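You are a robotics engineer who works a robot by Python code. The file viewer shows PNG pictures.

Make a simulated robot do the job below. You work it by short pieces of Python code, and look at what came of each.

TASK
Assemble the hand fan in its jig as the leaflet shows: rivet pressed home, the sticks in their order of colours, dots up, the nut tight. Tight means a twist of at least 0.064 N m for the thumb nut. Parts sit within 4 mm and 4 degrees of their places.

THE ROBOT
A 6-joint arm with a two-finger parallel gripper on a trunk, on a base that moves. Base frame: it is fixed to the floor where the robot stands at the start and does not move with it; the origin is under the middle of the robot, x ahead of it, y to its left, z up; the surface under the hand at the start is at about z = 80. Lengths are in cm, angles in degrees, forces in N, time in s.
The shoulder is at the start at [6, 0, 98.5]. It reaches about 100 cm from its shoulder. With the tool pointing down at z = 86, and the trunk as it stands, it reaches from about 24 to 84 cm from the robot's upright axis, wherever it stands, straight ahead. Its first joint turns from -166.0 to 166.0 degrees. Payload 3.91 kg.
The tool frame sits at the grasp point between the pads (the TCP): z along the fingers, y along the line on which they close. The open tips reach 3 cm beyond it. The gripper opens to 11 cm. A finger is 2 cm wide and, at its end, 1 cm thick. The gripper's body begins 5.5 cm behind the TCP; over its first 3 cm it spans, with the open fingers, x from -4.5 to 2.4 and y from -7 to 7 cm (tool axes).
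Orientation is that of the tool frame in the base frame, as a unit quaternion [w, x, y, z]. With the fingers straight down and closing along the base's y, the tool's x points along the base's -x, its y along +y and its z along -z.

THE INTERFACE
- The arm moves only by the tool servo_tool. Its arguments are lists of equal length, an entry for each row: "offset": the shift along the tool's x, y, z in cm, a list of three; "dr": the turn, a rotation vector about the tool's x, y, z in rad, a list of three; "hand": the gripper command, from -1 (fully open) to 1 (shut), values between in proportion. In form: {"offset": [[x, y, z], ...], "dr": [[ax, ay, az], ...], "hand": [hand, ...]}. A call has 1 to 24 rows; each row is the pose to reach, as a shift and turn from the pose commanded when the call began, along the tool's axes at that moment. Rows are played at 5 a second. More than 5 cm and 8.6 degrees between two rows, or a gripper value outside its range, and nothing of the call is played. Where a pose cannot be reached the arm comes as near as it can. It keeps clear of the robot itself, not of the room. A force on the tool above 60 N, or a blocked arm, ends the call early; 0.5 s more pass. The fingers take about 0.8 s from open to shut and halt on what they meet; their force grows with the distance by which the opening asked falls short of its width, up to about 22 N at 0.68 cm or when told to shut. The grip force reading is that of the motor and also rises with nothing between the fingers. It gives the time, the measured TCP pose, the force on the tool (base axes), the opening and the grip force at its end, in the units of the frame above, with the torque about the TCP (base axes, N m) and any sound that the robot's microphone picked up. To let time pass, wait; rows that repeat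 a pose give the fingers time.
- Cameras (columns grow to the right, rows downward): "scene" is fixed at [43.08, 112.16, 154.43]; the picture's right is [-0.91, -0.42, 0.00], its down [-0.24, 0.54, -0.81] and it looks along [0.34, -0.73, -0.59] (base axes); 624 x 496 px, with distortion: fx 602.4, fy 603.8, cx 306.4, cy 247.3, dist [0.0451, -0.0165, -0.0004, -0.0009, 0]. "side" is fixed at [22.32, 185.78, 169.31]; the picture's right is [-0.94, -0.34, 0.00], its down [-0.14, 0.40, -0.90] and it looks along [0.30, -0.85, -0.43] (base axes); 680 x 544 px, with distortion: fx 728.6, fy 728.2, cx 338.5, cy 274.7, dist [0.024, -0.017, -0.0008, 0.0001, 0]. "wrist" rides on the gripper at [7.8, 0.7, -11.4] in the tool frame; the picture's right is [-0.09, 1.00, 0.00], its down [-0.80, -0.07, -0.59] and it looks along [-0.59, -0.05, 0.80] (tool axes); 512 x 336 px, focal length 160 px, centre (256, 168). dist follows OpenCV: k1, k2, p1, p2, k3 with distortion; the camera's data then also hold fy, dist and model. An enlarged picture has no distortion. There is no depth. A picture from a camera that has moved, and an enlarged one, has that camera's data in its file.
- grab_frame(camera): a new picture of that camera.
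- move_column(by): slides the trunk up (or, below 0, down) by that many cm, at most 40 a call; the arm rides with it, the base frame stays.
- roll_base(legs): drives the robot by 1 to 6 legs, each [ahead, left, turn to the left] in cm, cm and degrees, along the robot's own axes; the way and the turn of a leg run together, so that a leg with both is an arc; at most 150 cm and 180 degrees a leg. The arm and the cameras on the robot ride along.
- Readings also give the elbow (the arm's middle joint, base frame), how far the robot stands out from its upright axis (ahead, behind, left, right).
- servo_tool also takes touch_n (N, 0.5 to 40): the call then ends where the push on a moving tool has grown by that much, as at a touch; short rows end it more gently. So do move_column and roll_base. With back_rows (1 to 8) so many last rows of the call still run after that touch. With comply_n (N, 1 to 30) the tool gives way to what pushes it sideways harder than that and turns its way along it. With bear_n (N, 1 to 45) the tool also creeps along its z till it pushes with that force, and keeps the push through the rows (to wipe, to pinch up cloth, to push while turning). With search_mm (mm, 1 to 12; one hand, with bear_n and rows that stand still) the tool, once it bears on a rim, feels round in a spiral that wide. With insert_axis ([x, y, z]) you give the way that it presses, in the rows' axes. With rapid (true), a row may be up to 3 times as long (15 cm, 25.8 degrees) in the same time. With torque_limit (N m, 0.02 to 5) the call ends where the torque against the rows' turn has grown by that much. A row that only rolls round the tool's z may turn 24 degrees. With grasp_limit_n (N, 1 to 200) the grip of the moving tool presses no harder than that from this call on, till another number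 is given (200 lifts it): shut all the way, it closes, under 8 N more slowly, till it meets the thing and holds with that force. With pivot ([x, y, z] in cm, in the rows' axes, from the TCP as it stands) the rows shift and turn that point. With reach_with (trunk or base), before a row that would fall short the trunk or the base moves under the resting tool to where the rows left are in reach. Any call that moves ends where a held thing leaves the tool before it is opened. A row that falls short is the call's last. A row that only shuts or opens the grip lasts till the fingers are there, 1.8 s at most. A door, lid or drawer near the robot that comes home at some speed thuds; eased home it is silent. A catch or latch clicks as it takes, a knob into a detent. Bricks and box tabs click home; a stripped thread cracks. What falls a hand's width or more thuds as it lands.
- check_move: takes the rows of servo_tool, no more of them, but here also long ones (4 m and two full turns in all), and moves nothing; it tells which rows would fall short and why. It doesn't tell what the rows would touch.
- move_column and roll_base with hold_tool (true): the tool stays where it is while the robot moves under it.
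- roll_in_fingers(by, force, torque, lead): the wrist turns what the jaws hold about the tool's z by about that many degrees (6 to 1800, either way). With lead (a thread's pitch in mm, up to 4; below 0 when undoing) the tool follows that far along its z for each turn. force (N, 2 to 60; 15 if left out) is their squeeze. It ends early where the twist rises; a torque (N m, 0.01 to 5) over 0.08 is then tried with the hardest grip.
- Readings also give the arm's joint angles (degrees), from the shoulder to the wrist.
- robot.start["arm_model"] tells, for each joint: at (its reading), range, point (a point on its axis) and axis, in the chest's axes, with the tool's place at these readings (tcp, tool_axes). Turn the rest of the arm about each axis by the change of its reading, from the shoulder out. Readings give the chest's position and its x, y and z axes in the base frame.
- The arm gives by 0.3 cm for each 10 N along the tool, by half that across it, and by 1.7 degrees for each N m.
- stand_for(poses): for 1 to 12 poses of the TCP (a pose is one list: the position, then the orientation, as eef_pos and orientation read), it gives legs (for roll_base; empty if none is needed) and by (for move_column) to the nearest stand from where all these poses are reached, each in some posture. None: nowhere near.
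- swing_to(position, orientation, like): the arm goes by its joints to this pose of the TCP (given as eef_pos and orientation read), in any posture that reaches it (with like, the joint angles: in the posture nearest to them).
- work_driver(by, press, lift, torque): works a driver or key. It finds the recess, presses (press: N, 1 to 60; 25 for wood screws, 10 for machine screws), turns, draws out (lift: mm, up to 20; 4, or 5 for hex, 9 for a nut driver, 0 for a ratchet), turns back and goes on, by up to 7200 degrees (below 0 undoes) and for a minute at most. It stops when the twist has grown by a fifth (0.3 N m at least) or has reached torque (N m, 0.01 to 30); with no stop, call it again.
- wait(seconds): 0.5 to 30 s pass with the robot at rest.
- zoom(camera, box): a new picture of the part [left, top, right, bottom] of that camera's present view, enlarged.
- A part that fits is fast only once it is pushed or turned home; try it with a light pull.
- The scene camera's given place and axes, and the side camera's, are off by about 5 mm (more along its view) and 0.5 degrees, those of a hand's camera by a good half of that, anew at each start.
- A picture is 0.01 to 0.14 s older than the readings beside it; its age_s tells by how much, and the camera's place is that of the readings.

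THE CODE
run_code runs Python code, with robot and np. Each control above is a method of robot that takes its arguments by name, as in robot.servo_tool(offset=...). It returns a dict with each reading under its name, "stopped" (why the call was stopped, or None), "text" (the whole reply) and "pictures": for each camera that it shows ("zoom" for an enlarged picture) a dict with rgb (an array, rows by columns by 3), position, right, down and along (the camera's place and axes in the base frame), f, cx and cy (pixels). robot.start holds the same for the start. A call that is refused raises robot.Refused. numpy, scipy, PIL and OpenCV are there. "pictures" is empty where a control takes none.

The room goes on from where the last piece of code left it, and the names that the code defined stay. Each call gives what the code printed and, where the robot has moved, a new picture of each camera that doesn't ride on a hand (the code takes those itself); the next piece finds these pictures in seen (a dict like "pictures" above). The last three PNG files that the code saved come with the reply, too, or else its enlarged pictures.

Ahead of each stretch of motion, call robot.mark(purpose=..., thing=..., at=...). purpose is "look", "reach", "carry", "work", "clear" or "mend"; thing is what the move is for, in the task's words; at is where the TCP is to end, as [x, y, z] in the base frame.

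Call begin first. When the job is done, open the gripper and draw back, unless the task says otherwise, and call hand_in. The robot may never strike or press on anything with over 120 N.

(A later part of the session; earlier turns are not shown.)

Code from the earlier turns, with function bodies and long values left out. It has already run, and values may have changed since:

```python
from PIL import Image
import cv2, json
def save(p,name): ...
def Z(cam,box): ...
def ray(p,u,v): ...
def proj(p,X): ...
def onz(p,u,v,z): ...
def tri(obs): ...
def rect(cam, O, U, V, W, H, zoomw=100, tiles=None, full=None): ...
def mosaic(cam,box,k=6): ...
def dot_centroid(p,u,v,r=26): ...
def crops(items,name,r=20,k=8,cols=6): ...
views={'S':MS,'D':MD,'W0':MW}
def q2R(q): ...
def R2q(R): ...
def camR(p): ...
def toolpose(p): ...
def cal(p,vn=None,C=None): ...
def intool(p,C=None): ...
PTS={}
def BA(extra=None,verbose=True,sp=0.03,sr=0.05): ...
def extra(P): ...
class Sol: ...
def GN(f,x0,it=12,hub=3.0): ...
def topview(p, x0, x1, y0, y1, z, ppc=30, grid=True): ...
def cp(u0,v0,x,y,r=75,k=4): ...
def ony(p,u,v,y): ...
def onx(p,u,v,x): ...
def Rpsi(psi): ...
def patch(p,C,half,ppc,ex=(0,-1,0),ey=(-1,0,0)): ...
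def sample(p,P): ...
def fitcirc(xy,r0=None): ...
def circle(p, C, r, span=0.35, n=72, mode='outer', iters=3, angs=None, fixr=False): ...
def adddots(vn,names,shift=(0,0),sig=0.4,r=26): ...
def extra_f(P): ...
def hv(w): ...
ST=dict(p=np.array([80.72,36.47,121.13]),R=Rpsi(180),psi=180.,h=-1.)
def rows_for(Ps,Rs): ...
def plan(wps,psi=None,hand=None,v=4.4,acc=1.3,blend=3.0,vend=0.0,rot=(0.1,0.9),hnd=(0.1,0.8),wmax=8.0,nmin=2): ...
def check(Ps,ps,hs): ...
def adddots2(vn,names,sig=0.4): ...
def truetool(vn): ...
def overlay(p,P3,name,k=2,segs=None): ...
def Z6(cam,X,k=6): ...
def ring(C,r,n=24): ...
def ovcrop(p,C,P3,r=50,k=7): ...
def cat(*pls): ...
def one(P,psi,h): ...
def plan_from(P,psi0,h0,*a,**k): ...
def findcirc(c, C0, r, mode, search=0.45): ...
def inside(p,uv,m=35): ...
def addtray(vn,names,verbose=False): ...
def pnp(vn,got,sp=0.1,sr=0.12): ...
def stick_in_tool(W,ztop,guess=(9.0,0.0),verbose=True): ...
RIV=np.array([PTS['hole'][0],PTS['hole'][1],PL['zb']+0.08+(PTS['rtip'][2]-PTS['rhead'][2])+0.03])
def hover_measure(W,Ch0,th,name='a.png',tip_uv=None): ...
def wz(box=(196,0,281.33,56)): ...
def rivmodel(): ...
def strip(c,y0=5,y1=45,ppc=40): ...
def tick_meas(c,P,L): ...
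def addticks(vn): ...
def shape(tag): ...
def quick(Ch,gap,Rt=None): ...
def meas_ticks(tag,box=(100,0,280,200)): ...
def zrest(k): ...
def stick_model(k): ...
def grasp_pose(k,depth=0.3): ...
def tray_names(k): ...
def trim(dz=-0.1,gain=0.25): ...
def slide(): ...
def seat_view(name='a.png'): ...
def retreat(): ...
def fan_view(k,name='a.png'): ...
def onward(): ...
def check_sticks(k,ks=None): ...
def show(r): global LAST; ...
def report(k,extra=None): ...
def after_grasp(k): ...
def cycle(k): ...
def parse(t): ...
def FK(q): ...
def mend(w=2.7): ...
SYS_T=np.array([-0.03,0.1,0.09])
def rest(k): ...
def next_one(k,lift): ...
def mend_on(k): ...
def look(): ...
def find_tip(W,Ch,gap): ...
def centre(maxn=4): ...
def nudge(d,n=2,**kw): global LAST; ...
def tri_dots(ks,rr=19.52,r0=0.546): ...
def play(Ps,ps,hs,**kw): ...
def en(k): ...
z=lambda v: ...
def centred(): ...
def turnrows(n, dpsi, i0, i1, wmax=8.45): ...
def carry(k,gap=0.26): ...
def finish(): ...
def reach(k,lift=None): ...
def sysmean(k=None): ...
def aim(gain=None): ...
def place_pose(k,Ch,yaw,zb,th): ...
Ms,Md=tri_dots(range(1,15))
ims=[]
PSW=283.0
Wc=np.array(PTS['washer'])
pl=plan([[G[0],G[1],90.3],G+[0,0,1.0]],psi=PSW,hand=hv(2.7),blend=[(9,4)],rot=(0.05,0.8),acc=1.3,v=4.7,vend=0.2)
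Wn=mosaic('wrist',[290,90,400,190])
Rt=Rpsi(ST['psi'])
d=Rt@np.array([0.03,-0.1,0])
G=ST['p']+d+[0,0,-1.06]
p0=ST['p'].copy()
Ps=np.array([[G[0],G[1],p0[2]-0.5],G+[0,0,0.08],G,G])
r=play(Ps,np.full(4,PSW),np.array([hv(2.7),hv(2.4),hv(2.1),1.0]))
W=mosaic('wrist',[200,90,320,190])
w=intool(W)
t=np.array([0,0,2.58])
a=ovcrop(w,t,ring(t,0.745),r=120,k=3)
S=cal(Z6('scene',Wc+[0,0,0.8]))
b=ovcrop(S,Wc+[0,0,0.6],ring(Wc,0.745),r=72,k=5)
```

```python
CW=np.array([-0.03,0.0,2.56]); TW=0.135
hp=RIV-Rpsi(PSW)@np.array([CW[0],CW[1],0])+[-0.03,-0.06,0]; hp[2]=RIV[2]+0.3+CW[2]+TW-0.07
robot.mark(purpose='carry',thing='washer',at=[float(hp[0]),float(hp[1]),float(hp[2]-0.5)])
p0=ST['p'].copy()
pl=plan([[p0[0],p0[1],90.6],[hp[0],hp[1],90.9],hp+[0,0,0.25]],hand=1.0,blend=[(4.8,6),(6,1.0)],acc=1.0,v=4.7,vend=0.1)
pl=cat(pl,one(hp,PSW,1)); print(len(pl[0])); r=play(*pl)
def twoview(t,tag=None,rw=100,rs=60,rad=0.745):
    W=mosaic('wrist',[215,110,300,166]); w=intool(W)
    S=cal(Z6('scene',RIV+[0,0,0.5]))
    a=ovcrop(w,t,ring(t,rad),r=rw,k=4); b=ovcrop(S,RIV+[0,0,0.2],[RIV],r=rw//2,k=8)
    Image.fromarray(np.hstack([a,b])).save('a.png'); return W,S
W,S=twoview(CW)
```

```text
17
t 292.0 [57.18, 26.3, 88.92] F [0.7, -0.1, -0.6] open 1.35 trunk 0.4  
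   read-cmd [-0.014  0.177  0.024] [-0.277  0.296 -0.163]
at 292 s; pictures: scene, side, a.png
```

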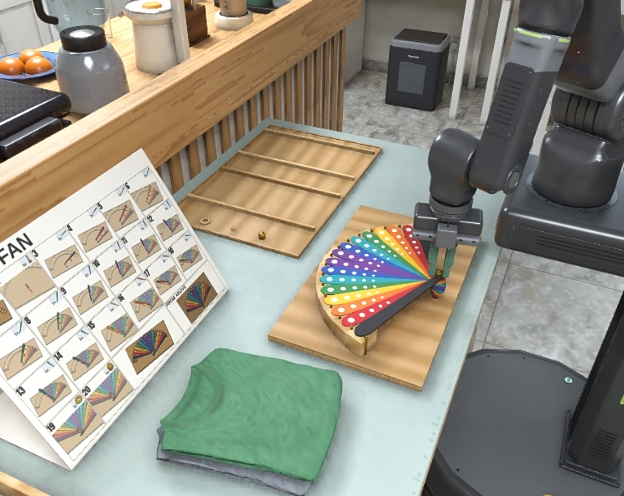

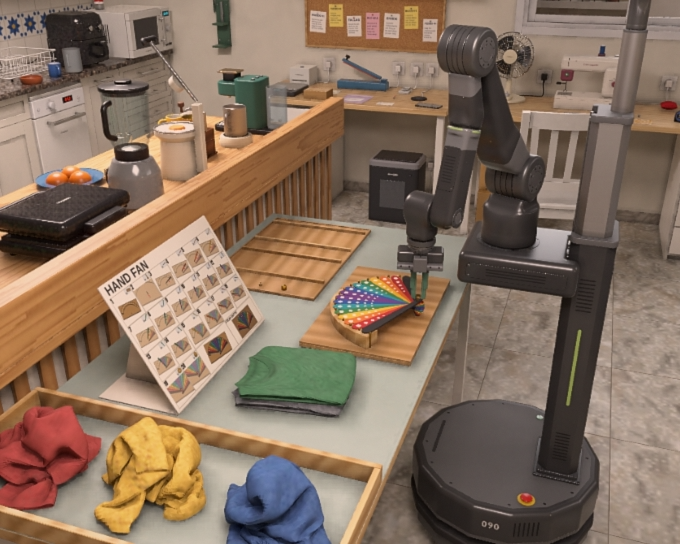

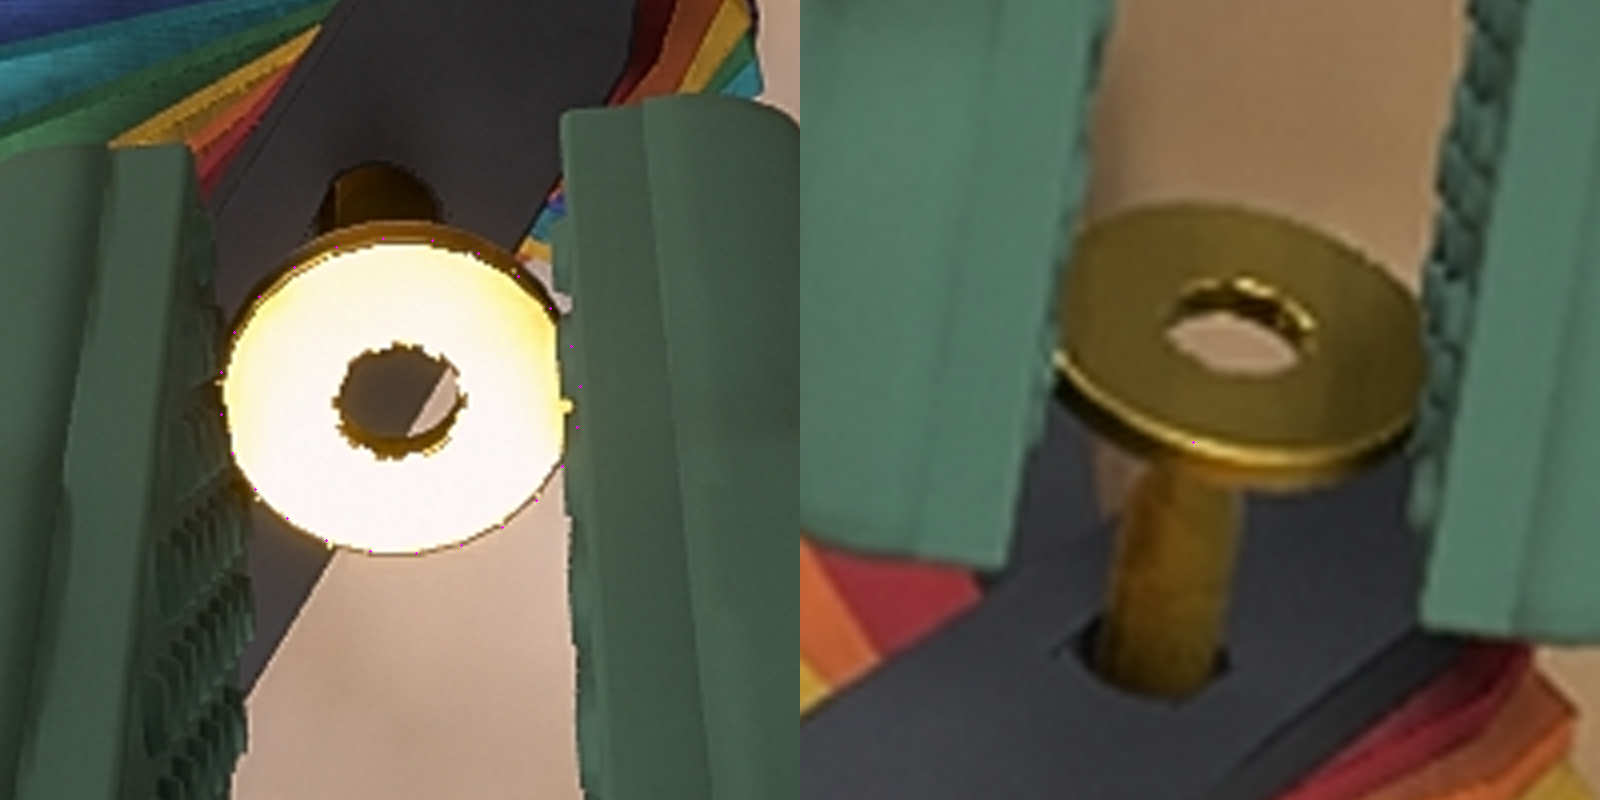

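```python
def uncrop(p,C,r,k,xy): u,v=proj(p,C); return np.array([xy[0]/k+u-r,xy[1]/k+v-r])
w=intool(W)
ow=lambda xy:uncrop(w,CW,100,4,xy); os_=lambda xy:uncrop(S,RIV+[0,0,0.2],50,8,xy)
zg=zrest(15)+0.37; H=np.array([RIV[0],RIV[1],zg]); Rt=Rpsi(PSW)
def res(x):
    p=x[:3]; cw=x[3:6]; off=x[6:8]; hh=H+[x[8],x[9],x[10]]
    r=[(proj(w,cw)-ow((400,400)))/0.7,(proj(w,Rt.T@(hh-p))-ow((380,214)))/1.2,(proj(S,p+Rt@cw)+off-os_((442,328)))/0.5,(proj(S,hh)+off-os_((358,656)))/0.6,
       [(proj(S,RIV-[0,0,0.5])[0]+off[0]-os_((378,540))[0])/0.5],
       (proj(S,p+Rt@np.array([-1.0,0,3.0]))+off-os_((416,600)))/1.5,off/1.5,x[8:10]/0.04,[x[10]/0.04],[(cw[2]-2.56)/0.06],(p-ST['p']-[0.0,0.08,0.05])/0.1]
    return np.concatenate([np.atleast_1d(a) for a in r])
s_=GN(res,np.r_[ST['p'],CW,0,0,0,0,0]); x=s_.x; cov=np.linalg.inv(s_.jac.T@s_.jac)
print('tool-cmd',x[:3]-ST['p'],'cw',x[3:6],'off',x[6:8],x[8:],'res',s_.fun.round(1))
print('washer top - rivet tip',x[:3]+Rt@x[3:6]-RIV,np.sqrt(np.diag(cov))[:6])
```

```text
tool-cmd [-0.07   0.125  0.242] cw [0.004 0.004 2.502] off [0.234 1.827] [ 0.006  0.02  -0.065] res [ 0.1 -0.1 -0.1  0.3 -0.1  0.2  0.3 -0.7 -0.1 -0.2  0.   0.2  1.2  0.2  0.5 -1.6 -1.  -0.7  0.4  1.9]
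washer top - rivet tip [-0.097  0.031  0.665] [0.02  0.039 0.045 0.021 0.011 0.033]
at 292 s; pictures: none, as the robot has not moved
```

```python
def res(x):
    p=x[:3]; cw=x[3:6]; off=x[6:8]; hh=H+[x[8],x[9],x[10]]
    r=[(proj(w,cw)-ow((400,400)))/0.7,(proj(w,Rt.T@(hh-p))-ow((380,214)))/1.2,(proj(S,p+Rt@cw)+off-os_((442,328)))/0.5,(proj(S,hh)+off-os_((358,656)))/0.6,
       [(proj(S,RIV-[0,0,0.5])[0]+off[0]-os_((378,540))[0])/0.5],
       (proj(S,p+Rt@np.array([-1.0,0,3.0]))+off-os_((416,600)))/1.5,off/1.5,x[8:10]/0.04,[x[10]/0.3],[(cw[2]-2.56)/0.06],(p-ST['p']-[0.0,0.08,0.05])/0.1]
    return np.concatenate([np.atleast_1d(a) for a in r])
s_=GN(res,np.r_[ST['p'],CW,0,0,0,0,0]); x=s_.x; cov=np.linalg.inv(s_.jac.T@s_.jac)
print('tool-cmd',x[:3]-ST['p'],'cw',x[3:6],'off',x[6:8],x[8:],'res',s_.fun.round(1))
print('washer top - rivet tip',x[:3]+Rt@x[3:6]-RIV,np.sqrt(np.diag(cov))[:6])
D=cal(Z6('side',RIV+[0,0,0.5])); Image.fromarray(ovcrop(D,RIV+[0,0,-0.6],[RIV,H,[RIV[0],RIV[1],81.42]],r=100,k=5)).save('a.png')
Ms0=Ms; Image.fromarray(ovcrop(Ms0,RIV+[0,0,-1.5],[RIV,H,[RIV[0],RIV[1],81.42]],r=90,k=6)).save('b.png')
```

```text
tool-cmd [-0.073  0.086  0.139] cw [-0.001  0.004  2.51 ] off [ 0.311 -0.5  ] [ 0.003 -0.011 -0.195] res [ 0.1 -0.1 -0.1  0.1 -0.1  0.2  0.1  0.   0.  -0.1 -0.2  0.2 -0.3  0.1 -0.3 -0.6 -0.8 -0.7  0.1  0.9]
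washer top - rivet tip [-0.1   -0.003  0.554] [0.02  0.042 0.058 0.021 0.011 0.033]
at 292 s; pictures: a.png, b.png
```

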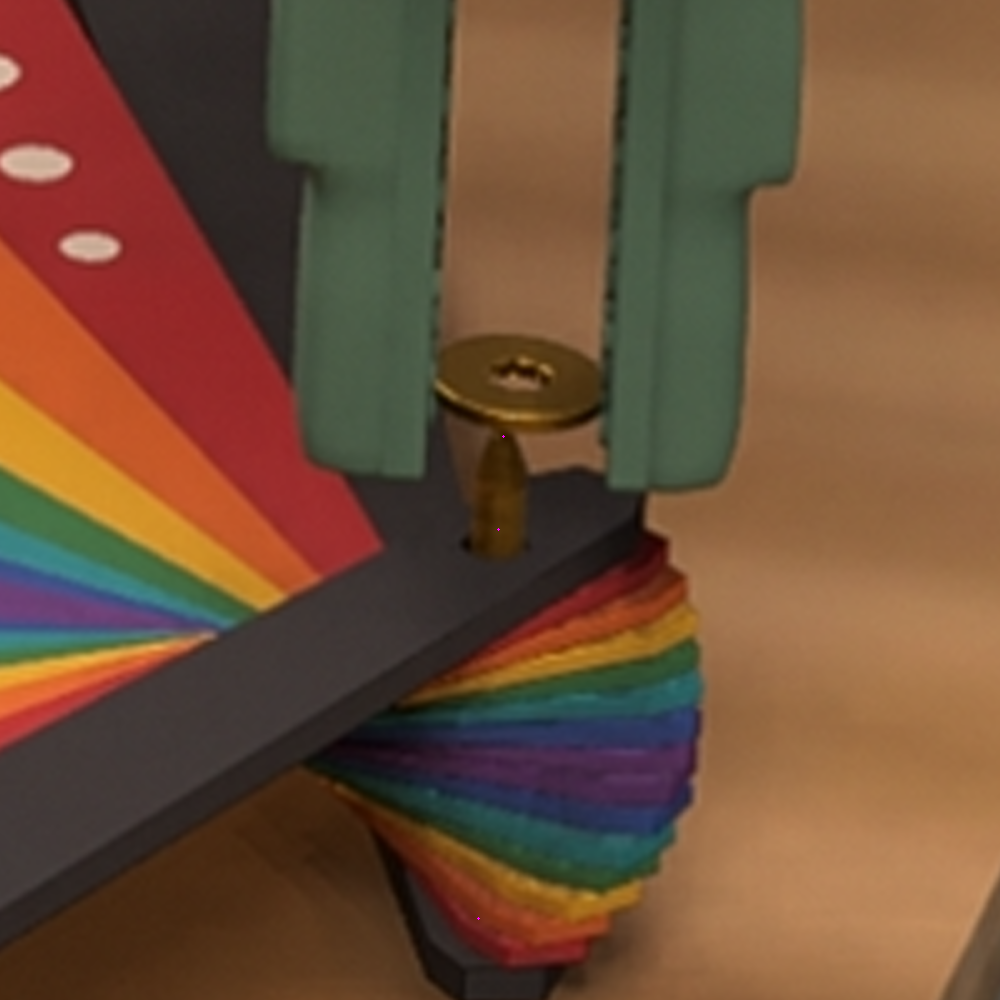

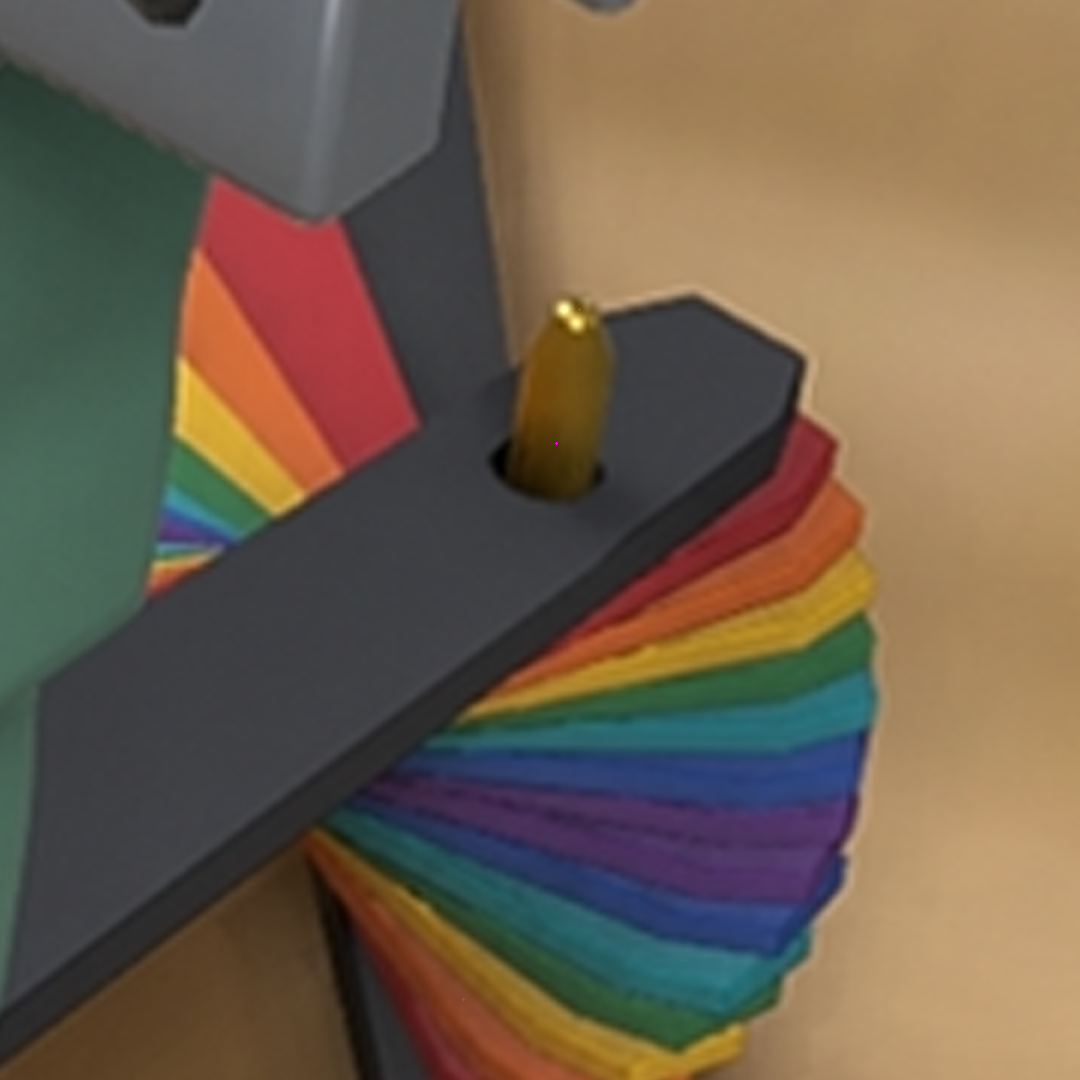

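```python
p0=ST['p'].copy(); Ps=np.array([p0+[0.09,0,-0.3],p0+[0.095,0,-0.55]])
r=play(Ps,np.full(2,PSW),np.full(2,1.0))
W,S=twoview(np.array([0,0,2.51]))
```

```text
t 292.7 [57.37, 26.33, 88.44] F [-0.2, 0.8, -0.6] open 1.35 trunk 0.4 ['heard: pop'] 
   read-cmd [0.081 0.207 0.094] [-0.367  0.367 -0.164]
at 293 s; pictures: scene, side, a.png
```

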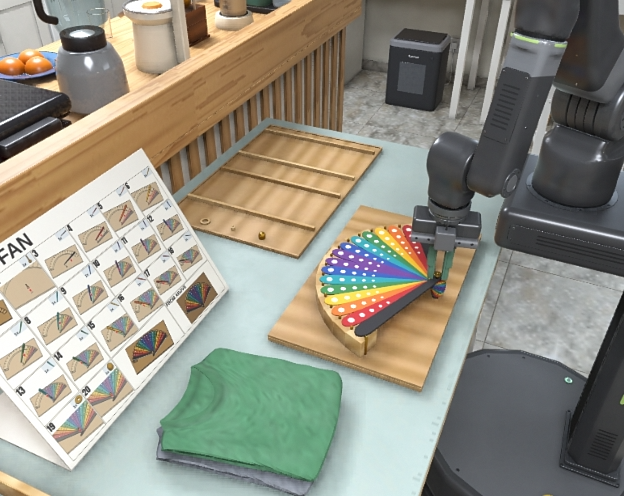

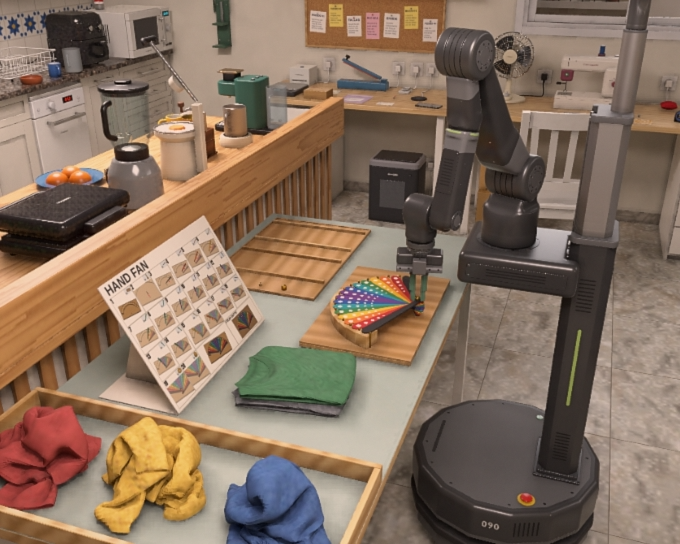

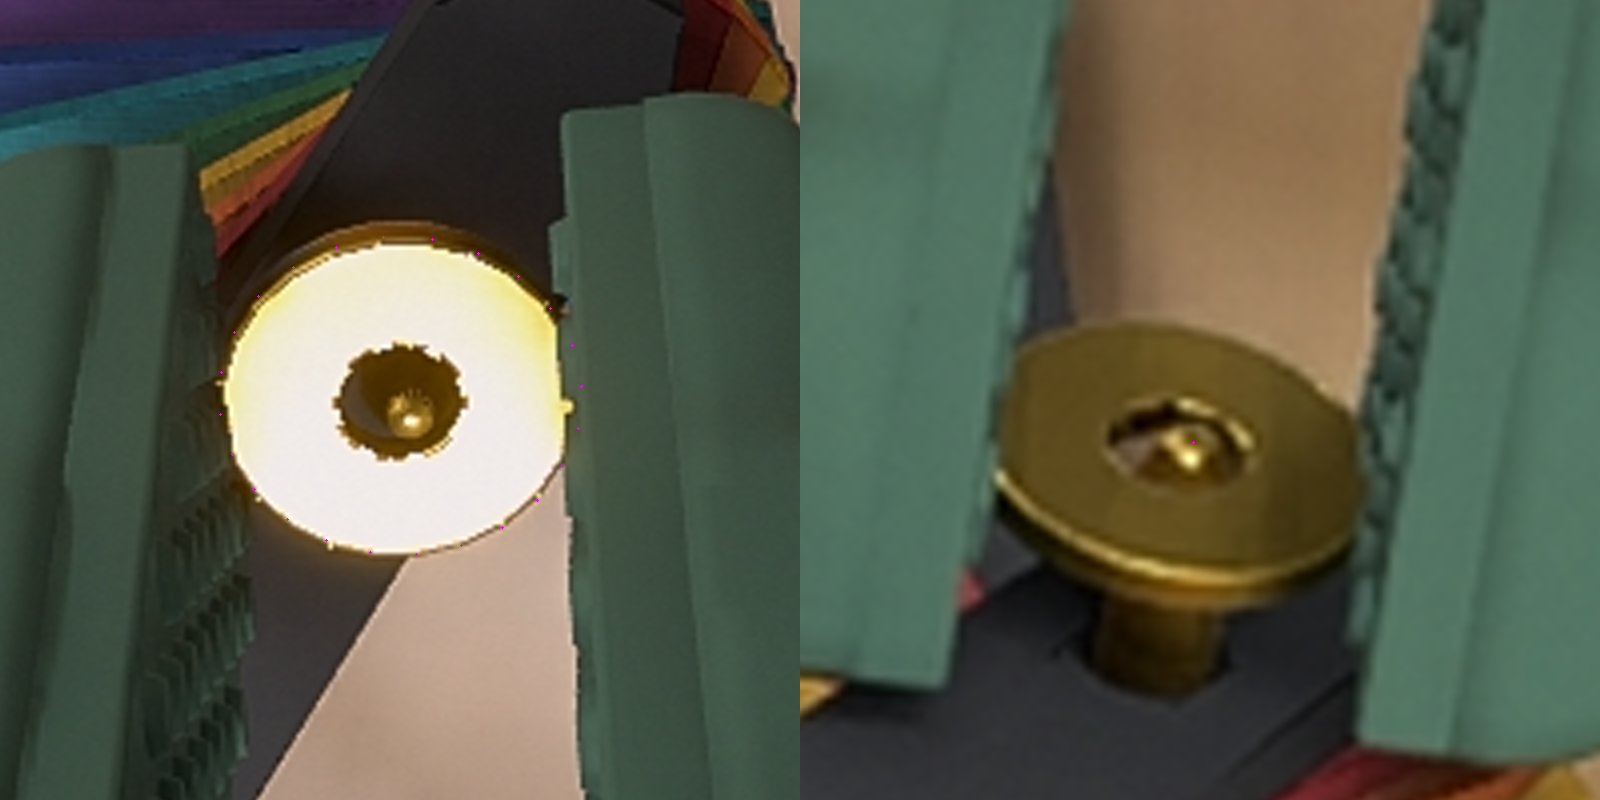

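```python
p0=ST['p'].copy(); q=p0+[-0.03,0,-0.3]
Ps=np.array([p0+[-0.02,0,-0.18],q,q,q+[0,0,0.6],q+[0,0,1.3],q+[0,0,1.6]])
r=play(Ps,np.full(6,PSW),np.array([1,hv(1.8)]+[hv(2.4)]*4))
W,S=twoview(np.array([0,0,4.6]),rw=130)
```

```text
t 294.2 [57.3, 26.25, 89.81] F [0.3, 0.0, 0.1] open 2.37 trunk 0.4  
   read-cmd [0.041 0.127 0.164] [-0.078 -0.007 -0.324]
at 294 s; pictures: scene, side
```

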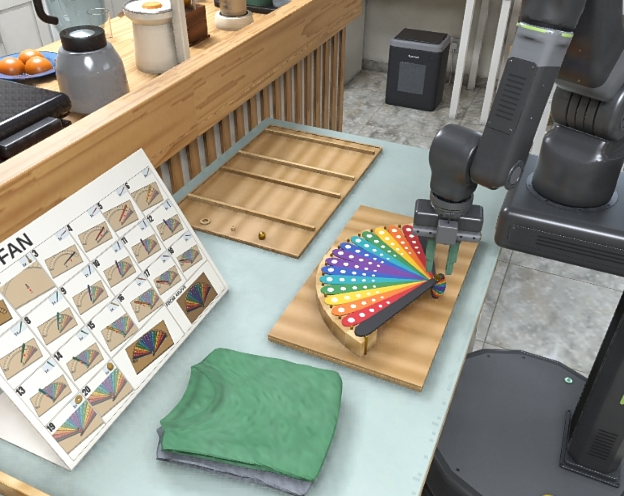

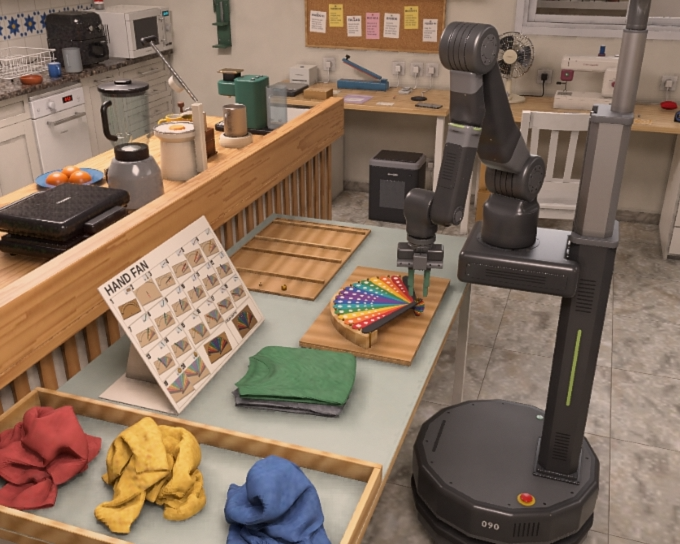

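```python
a=ovcrop(intool(W),np.array([0,0,4.6]),ring(np.array([0,0,4.6]),0.745),r=130,k=3); b=ovcrop(S,RIV+[0,0,-0.5],[RIV],r=65,k=6)
Image.fromarray(np.hstack([a,b])).save('w1.png')
```

```text
at 294 s; pictures: w1.png
```

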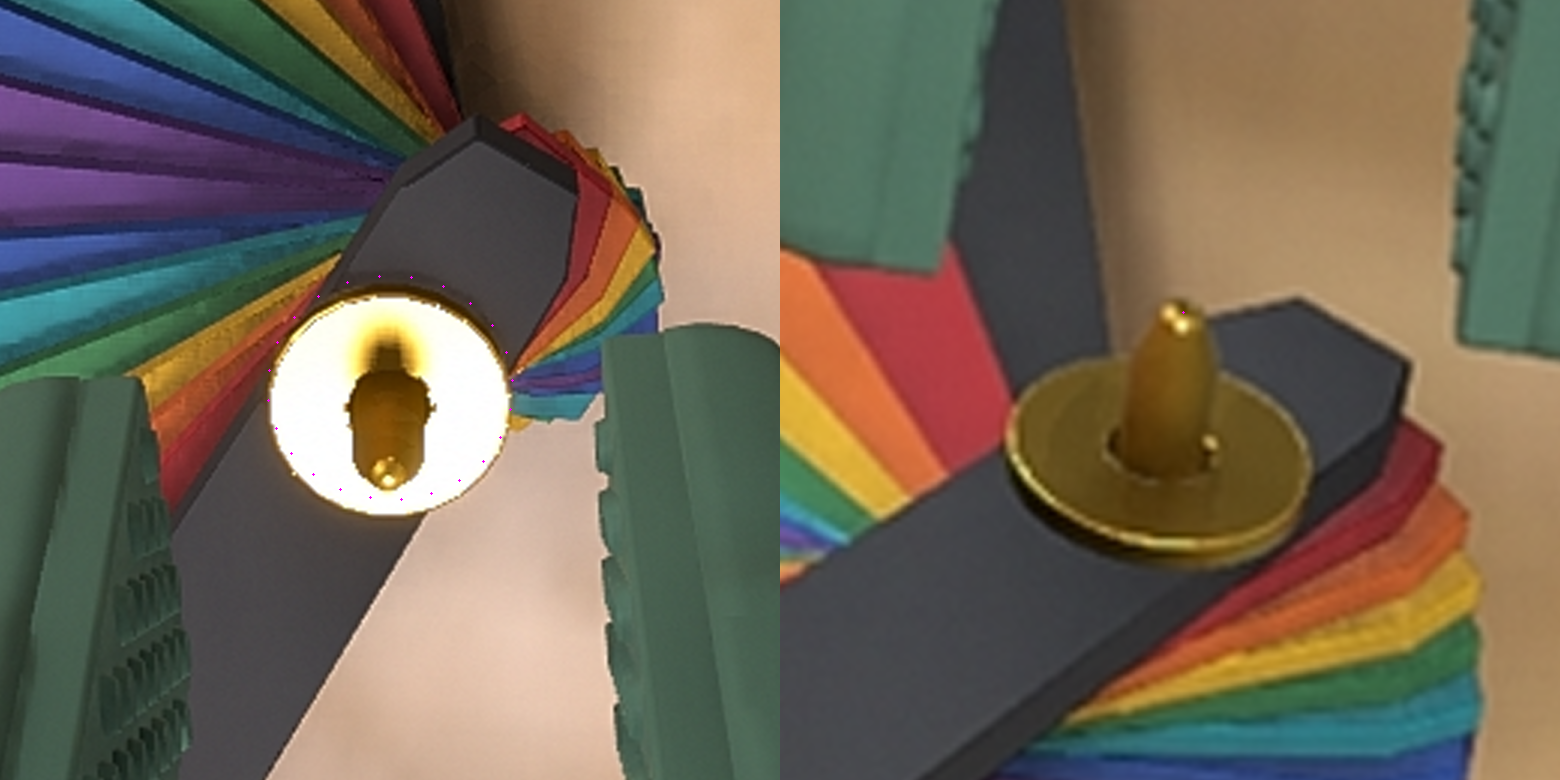

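```python
ty=Rpsi(PSW)[:,1]; Q=np.array([RIV[0],RIV[1]-0.06,0])-1.66*ty
robot.mark(purpose='mend',thing='rivet',at=[float(Q[0]),float(Q[1]),88.95])
p0=ST['p'].copy(); f=lambda s,zz:np.r_[p0[:2]+(Q[:2]-p0[:2])*s,zz]
Ps=np.array([f(0.25,89.65),f(0.7,89.62),f(0.97,89.5),f(1,89.2),f(1,88.94),f(1,88.76),f(1,88.68)])
r=play(Ps,np.full(7,PSW),np.full(7,ST['h']))
# nut's place from the wrist picture taken beside it and the fixed cameras
wn=intool(views['Wn']); wa=intool(views['Wa'])
Image.fromarray(cv2.resize(views['Wn']['rgb'][280:430,90:240],None,fx=6,fy=6,interpolation=cv2.INTER_CUBIC)).save('n1.png')
```

```text
t 295.7 [58.91, 26.78, 89.14] F [1.8, 0.8, 11.6] open 2.33 trunk 0.4 ['heard: snap'] 
   read-cmd [0.076 0.254 0.46 ] [-0.007  0.083 -0.324]
at 296 s; pictures: scene, side, n1.png
```

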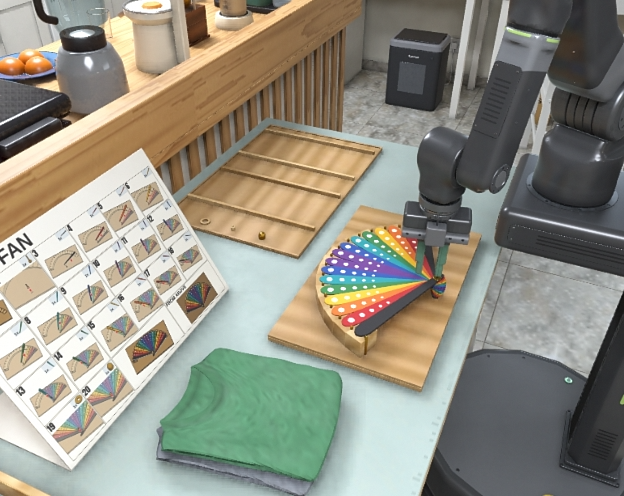

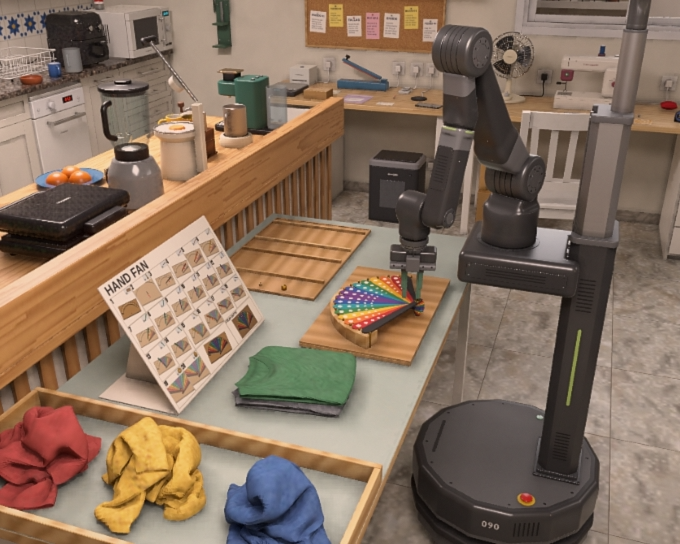

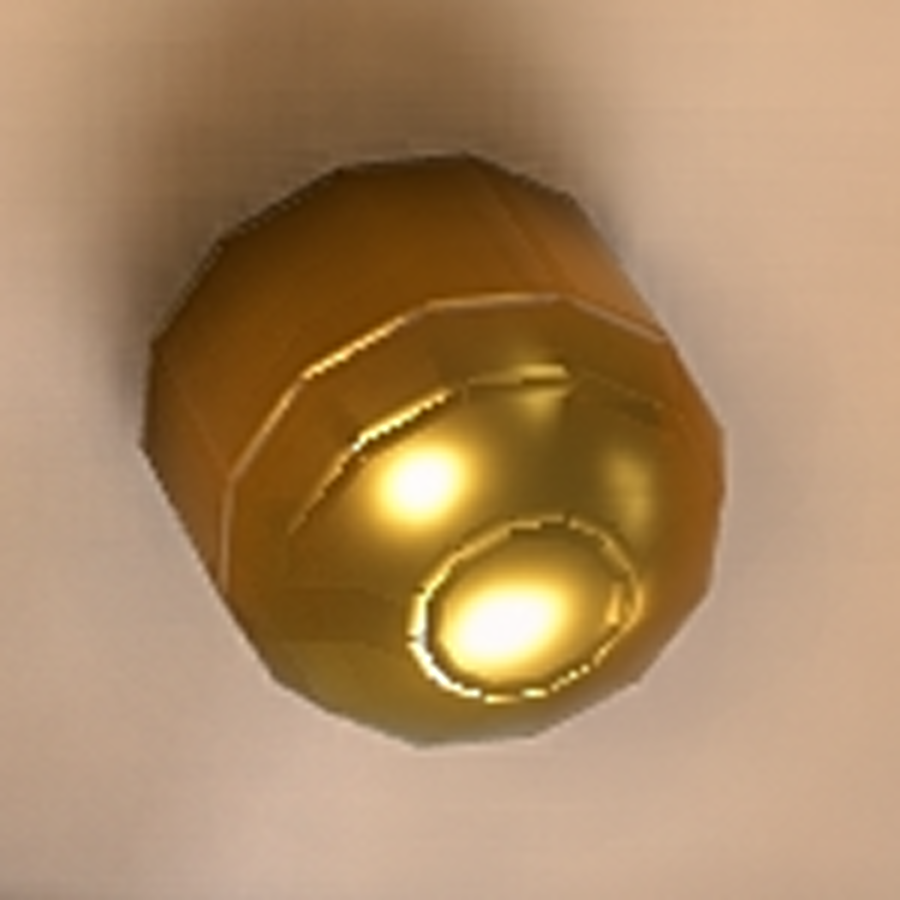

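```python
bot=np.array([(141,443),(152,345),(222,243),(340,168),(467,152),(570,193)],float); top=np.array([(222,585),(228,485),(300,378),(427,303),(556,297),(665,338)],float)
un=lambda a:(a+0.5)/6-0.5+[90,280]
tw=onz(wa,*uncrop(wa,np.array([-0.008,-0.053,3.58]),150,3,(439,437)),3.64); print('washer in tool',tw)
zf=3.64+(81.39-80.55)
B=np.array([onz(wn,*q,zf) for q in un(bot)]); c,rn,sc=fitcirc(B[:,:2],None); ang=np.degrees(np.arctan2(B[:,1]-c[1],B[:,0]-c[0])); print(c,rn,sc,ang)
def res(x):
    th=x[3]+np.radians(30)*np.arange(6); P=np.stack([x[0]+x[2]*np.cos(th),x[1]+x[2]*np.sin(th),np.full(6,zf)],-1)
    return np.r_[(proj(wn,P)-un(bot)).ravel(),(proj(wn,P-[0,0,x[4]])-un(top)).ravel()]
s_=GN(res,np.r_[c,rn,np.radians(ang[0]),0.85]); x=s_.x; print(x,np.degrees(x[3]),np.abs(s_.fun).max())
Rt=Rpsi(PSW); NUT=Wc+Rt@(np.array([x[0],x[1],zf])-tw); print('nut base',NUT,PTS['nut'])
vang=PSW-np.degrees(x[3]); print('vertex azimuth mod 30',vang%30)
T=np.array([onz(wn,*un(np.array([526.,608])),zf-h)[:2]-x[:2] for h in (1.3,1.4,1.5,1.6)]); print(T)
```

```text
washer in tool [ 0.05  -0.112  3.64 ]
[-1.488  6.702] 0.750660379020534 0.005681416754333959 [-105.178  -78.285  -48.602  -17.759   11.217   39.941]
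[-1.475  6.686  0.737 -1.879  0.87 ] -107.644592044491 0.9093748693110228
nut base [94.996 23.109 80.551] [94.875 23.273 81.36 ]
vertex azimuth mod 30 0.6445920444909916
[[-0.087  0.05 ]
 [-0.023  0.009]
 [ 0.042 -0.032]
 [ 0.106 -0.073]]
at 296 s; pictures: none, as the robot has not moved
```

```python
PSN=285.6; NUT=np.array([94.97,23.14,80.55])
G=NUT+[0,0,3.22]-[-0.05,0.12,0.12]
robot.mark(purpose='reach',thing='thumb nut',at=G.tolist())
p0=ST['p'].copy()
pl=plan([[p0[0],p0[1],90.5],[G[0],G[1],89.8],G+[0,0,0.9]],psi=PSN,hand=hv(2.9),blend=[(0.8,4),(8,3.5)],hnd=(0.2,0.7),acc=1.2,v=4.7,vend=0.2); print(len(pl[0]))
r=play(*pl)
def nutpts(base,ph,up=np.array([0,0,1.])):
    th=np.radians(ph+30*np.arange(12)); D=np.stack([np.cos(th),np.sin(th),0*th],-1)
    return np.vstack([base+0.74*D,base+0.74*D+up*0.87,base+0.3*D+up*1.43])
W=mosaic('wrist',[200,90,320,190]); views['Na']=W; w=intool(W)
t=Rpsi(PSN).T@(NUT-(ST['p']+[-0.05,0.12,0.12])); print('expected',t)
a=ovcrop(w,t-[0,0,0.7],nutpts(t,15,np.array([0,0,-1.])),r=100,k=4)
S=cal(Z6('scene',NUT+[0,0,1.0])); b=ovcrop(S,NUT+[0,0,1.0],nutpts(NUT,0.6),r=80,k=5)
Image.fromarray(np.hstack([a,b])).save('n2.png')
```

```text
13
t 299.4 [95.16, 23.28, 84.75] F [-0.6, -0.6, 0.5] open 2.85 trunk 0.4  
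   read-cmd [0.14 0.26 0.2 ] [-0.186  0.223  0.102]
expected [0.   0.   4.12]
at 299 s; pictures: scene, side, n2.png
```

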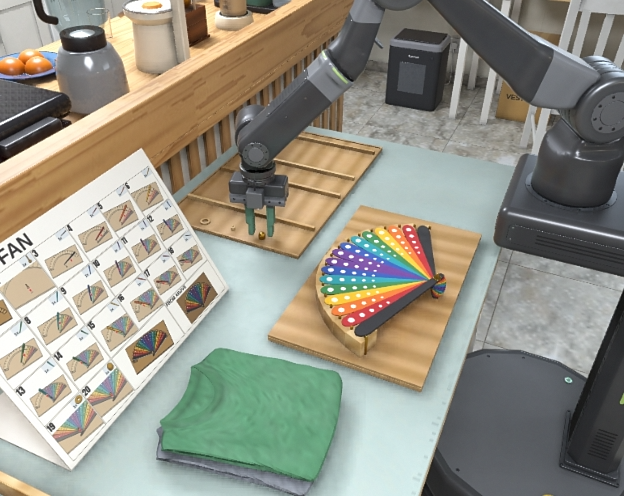

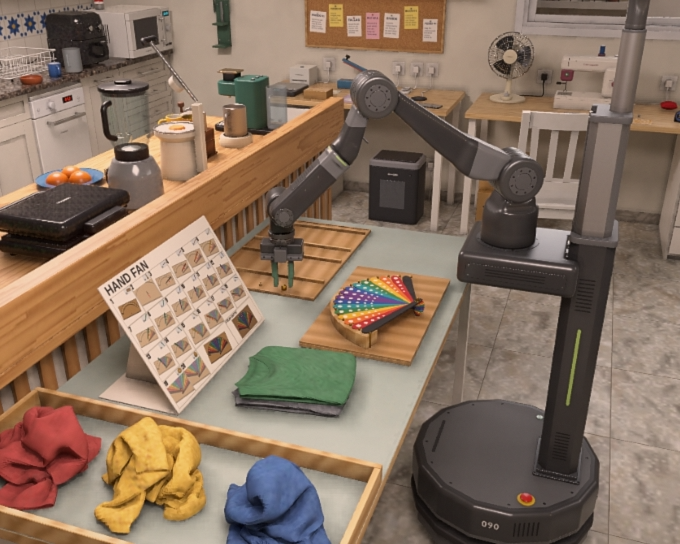

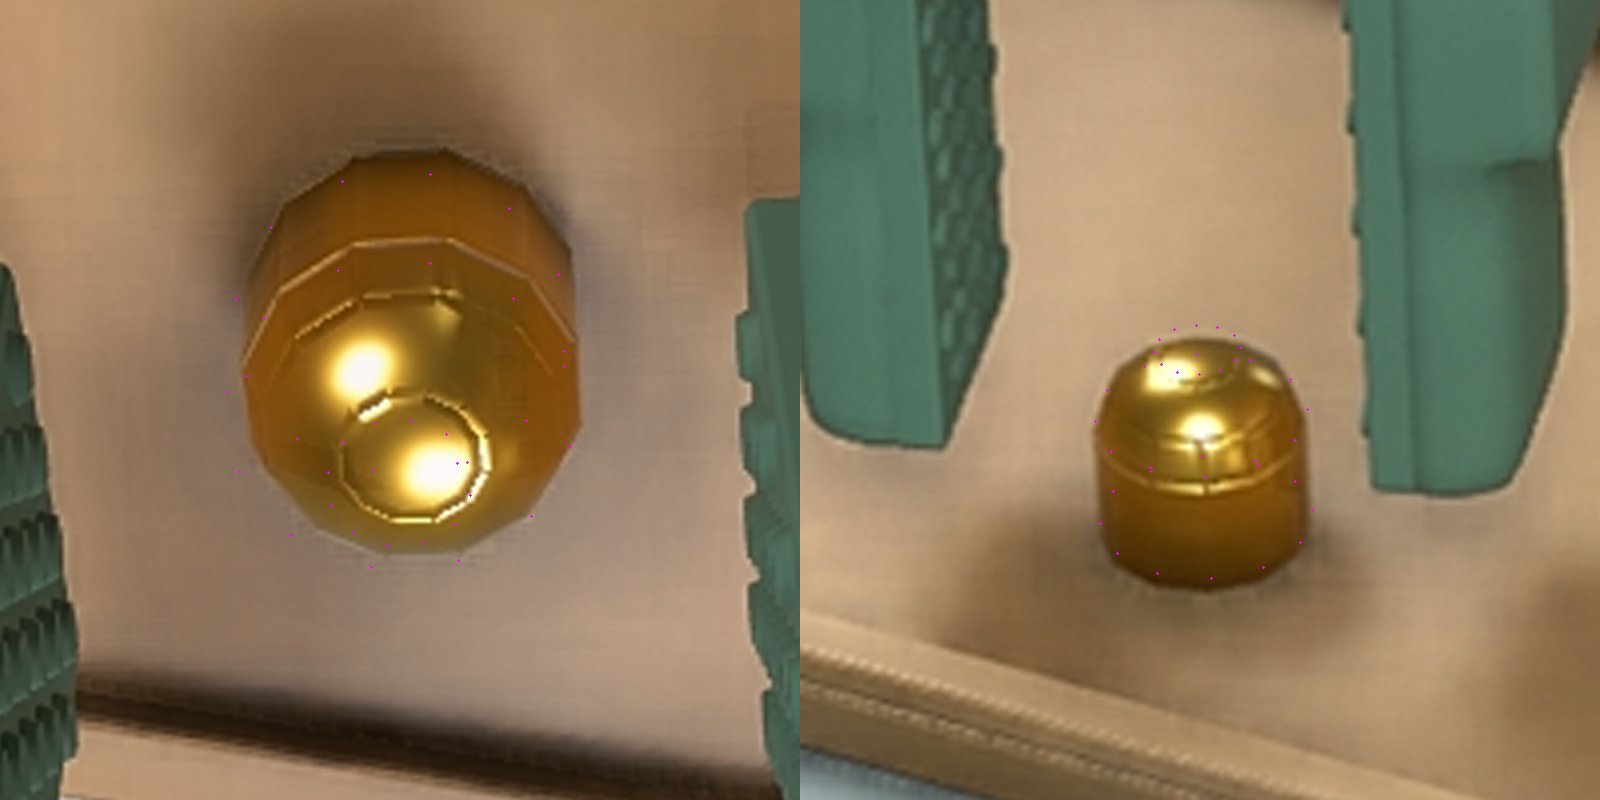

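```python
Rt=Rpsi(PSN); c_w=t-[0,0,0.7]; c_s=NUT+[0,0,1.0]
ow=lambda xy:uncrop(w,c_w,100,4,xy); os_=lambda xy:uncrop(S,c_s,80,5,xy)
wb=[(282,204),(357,154),(446,149),(525,185),(572,250)]; wt=[(243,368),(281,292),(354,243),(448,238),(528,274),(577,343),(581,425)]
def vx(t_,ph,i,h): a=np.radians(ph+30*i); return t_+[0.74*np.cos(a),0.74*np.sin(a),-h]
def res(x):
    t_=x[:3]; ph=x[3]; off=x[4:6]; p=NUT-Rt@t_
    r=[(proj(w,vx(t_,ph,i-1,0))-ow(q))/0.7 for i,q in enumerate(wb)]+[(proj(w,vx(t_,ph,i-2,x[6]))-ow(q))/0.7 for i,q in enumerate(wt)]
    a=np.radians(120.6); v=NUT+0.74*np.array([np.cos(a),np.sin(a),0])
    r+=[(proj(S,v)+off-os_((410,590)))/0.7,(proj(S,v+[0,0,x[6]])+off-os_((407,493)))/0.7,(proj(S,p+Rt@np.array([-1.0,0,3.0]))+off-os_((357.5,469.5)))/1.0,[(x[6]-0.87)/0.03]]
    return np.concatenate([np.atleast_1d(a) for a in r])
s_=GN(res,np.r_[t,-15,0,0,0.87]); x=s_.x; print(x,np.sqrt(np.diag(np.linalg.inv(s_.jac.T@s_.jac))),s_.fun.round(1))
```

```text
[  0.051   0.062   4.241 -14.385   0.136   2.786   0.874] [0.016 0.005 0.035 0.368 0.445 0.522 0.013] [ 1.4 -0.8  0.1  0.8 -0.4  0.3 -0.5  0.1 -0.2  0.5 -0.1 -0.9 -0.4 -0.1  0.1  0.7 -0.8  0.2 -0.   0.3  0.2 -0.1  0.4 -0.9  0.4  0.6 -0.3 -0.9 -0.1
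  0.4  0.1]
at 299 s; pictures: none, as the robot has not moved
```

```python
p0=ST['p'].copy(); G=p0+Rt@np.array([0.05,0.06,1.02])
Ps=np.array([[G[0],G[1],p0[2]-0.5],G+[0,0,0.08],G,G])
r=play(Ps,np.full(4,PSN),np.array([hv(2.9),hv(2.5),hv(2.1),1.0]))
print(r['grip_force'],r['ft_torque'])
W=mosaic('wrist',[200,90,320,190]); views['Nb']=W; w=intool(W)
t=np.array([0,0,3.22]); c_w=t-[0,0,0.7]
a=ovcrop(w,c_w,nutpts(t,15,np.array([0,0,-1.])),r=100,k=4)
S=cal(Z6('scene',NUT+[0,0,1.0])); b=ovcrop(S,c_s,nutpts(NUT,0.6),r=80,k=5)
Image.fromarray(np.hstack([a,b])).save('n3.png')
```

```text
t 301.0 [94.9, 23.2, 83.68] F [-0.9, 0.0, -0.5] open 1.38 trunk 0.4  
   read-cmd [-0.076  0.244  0.15 ] [-0.095  0.154  0.263]
22.0 [-0.04, 0.01, -0.04]
at 301 s; pictures: scene, side, n3.png
```

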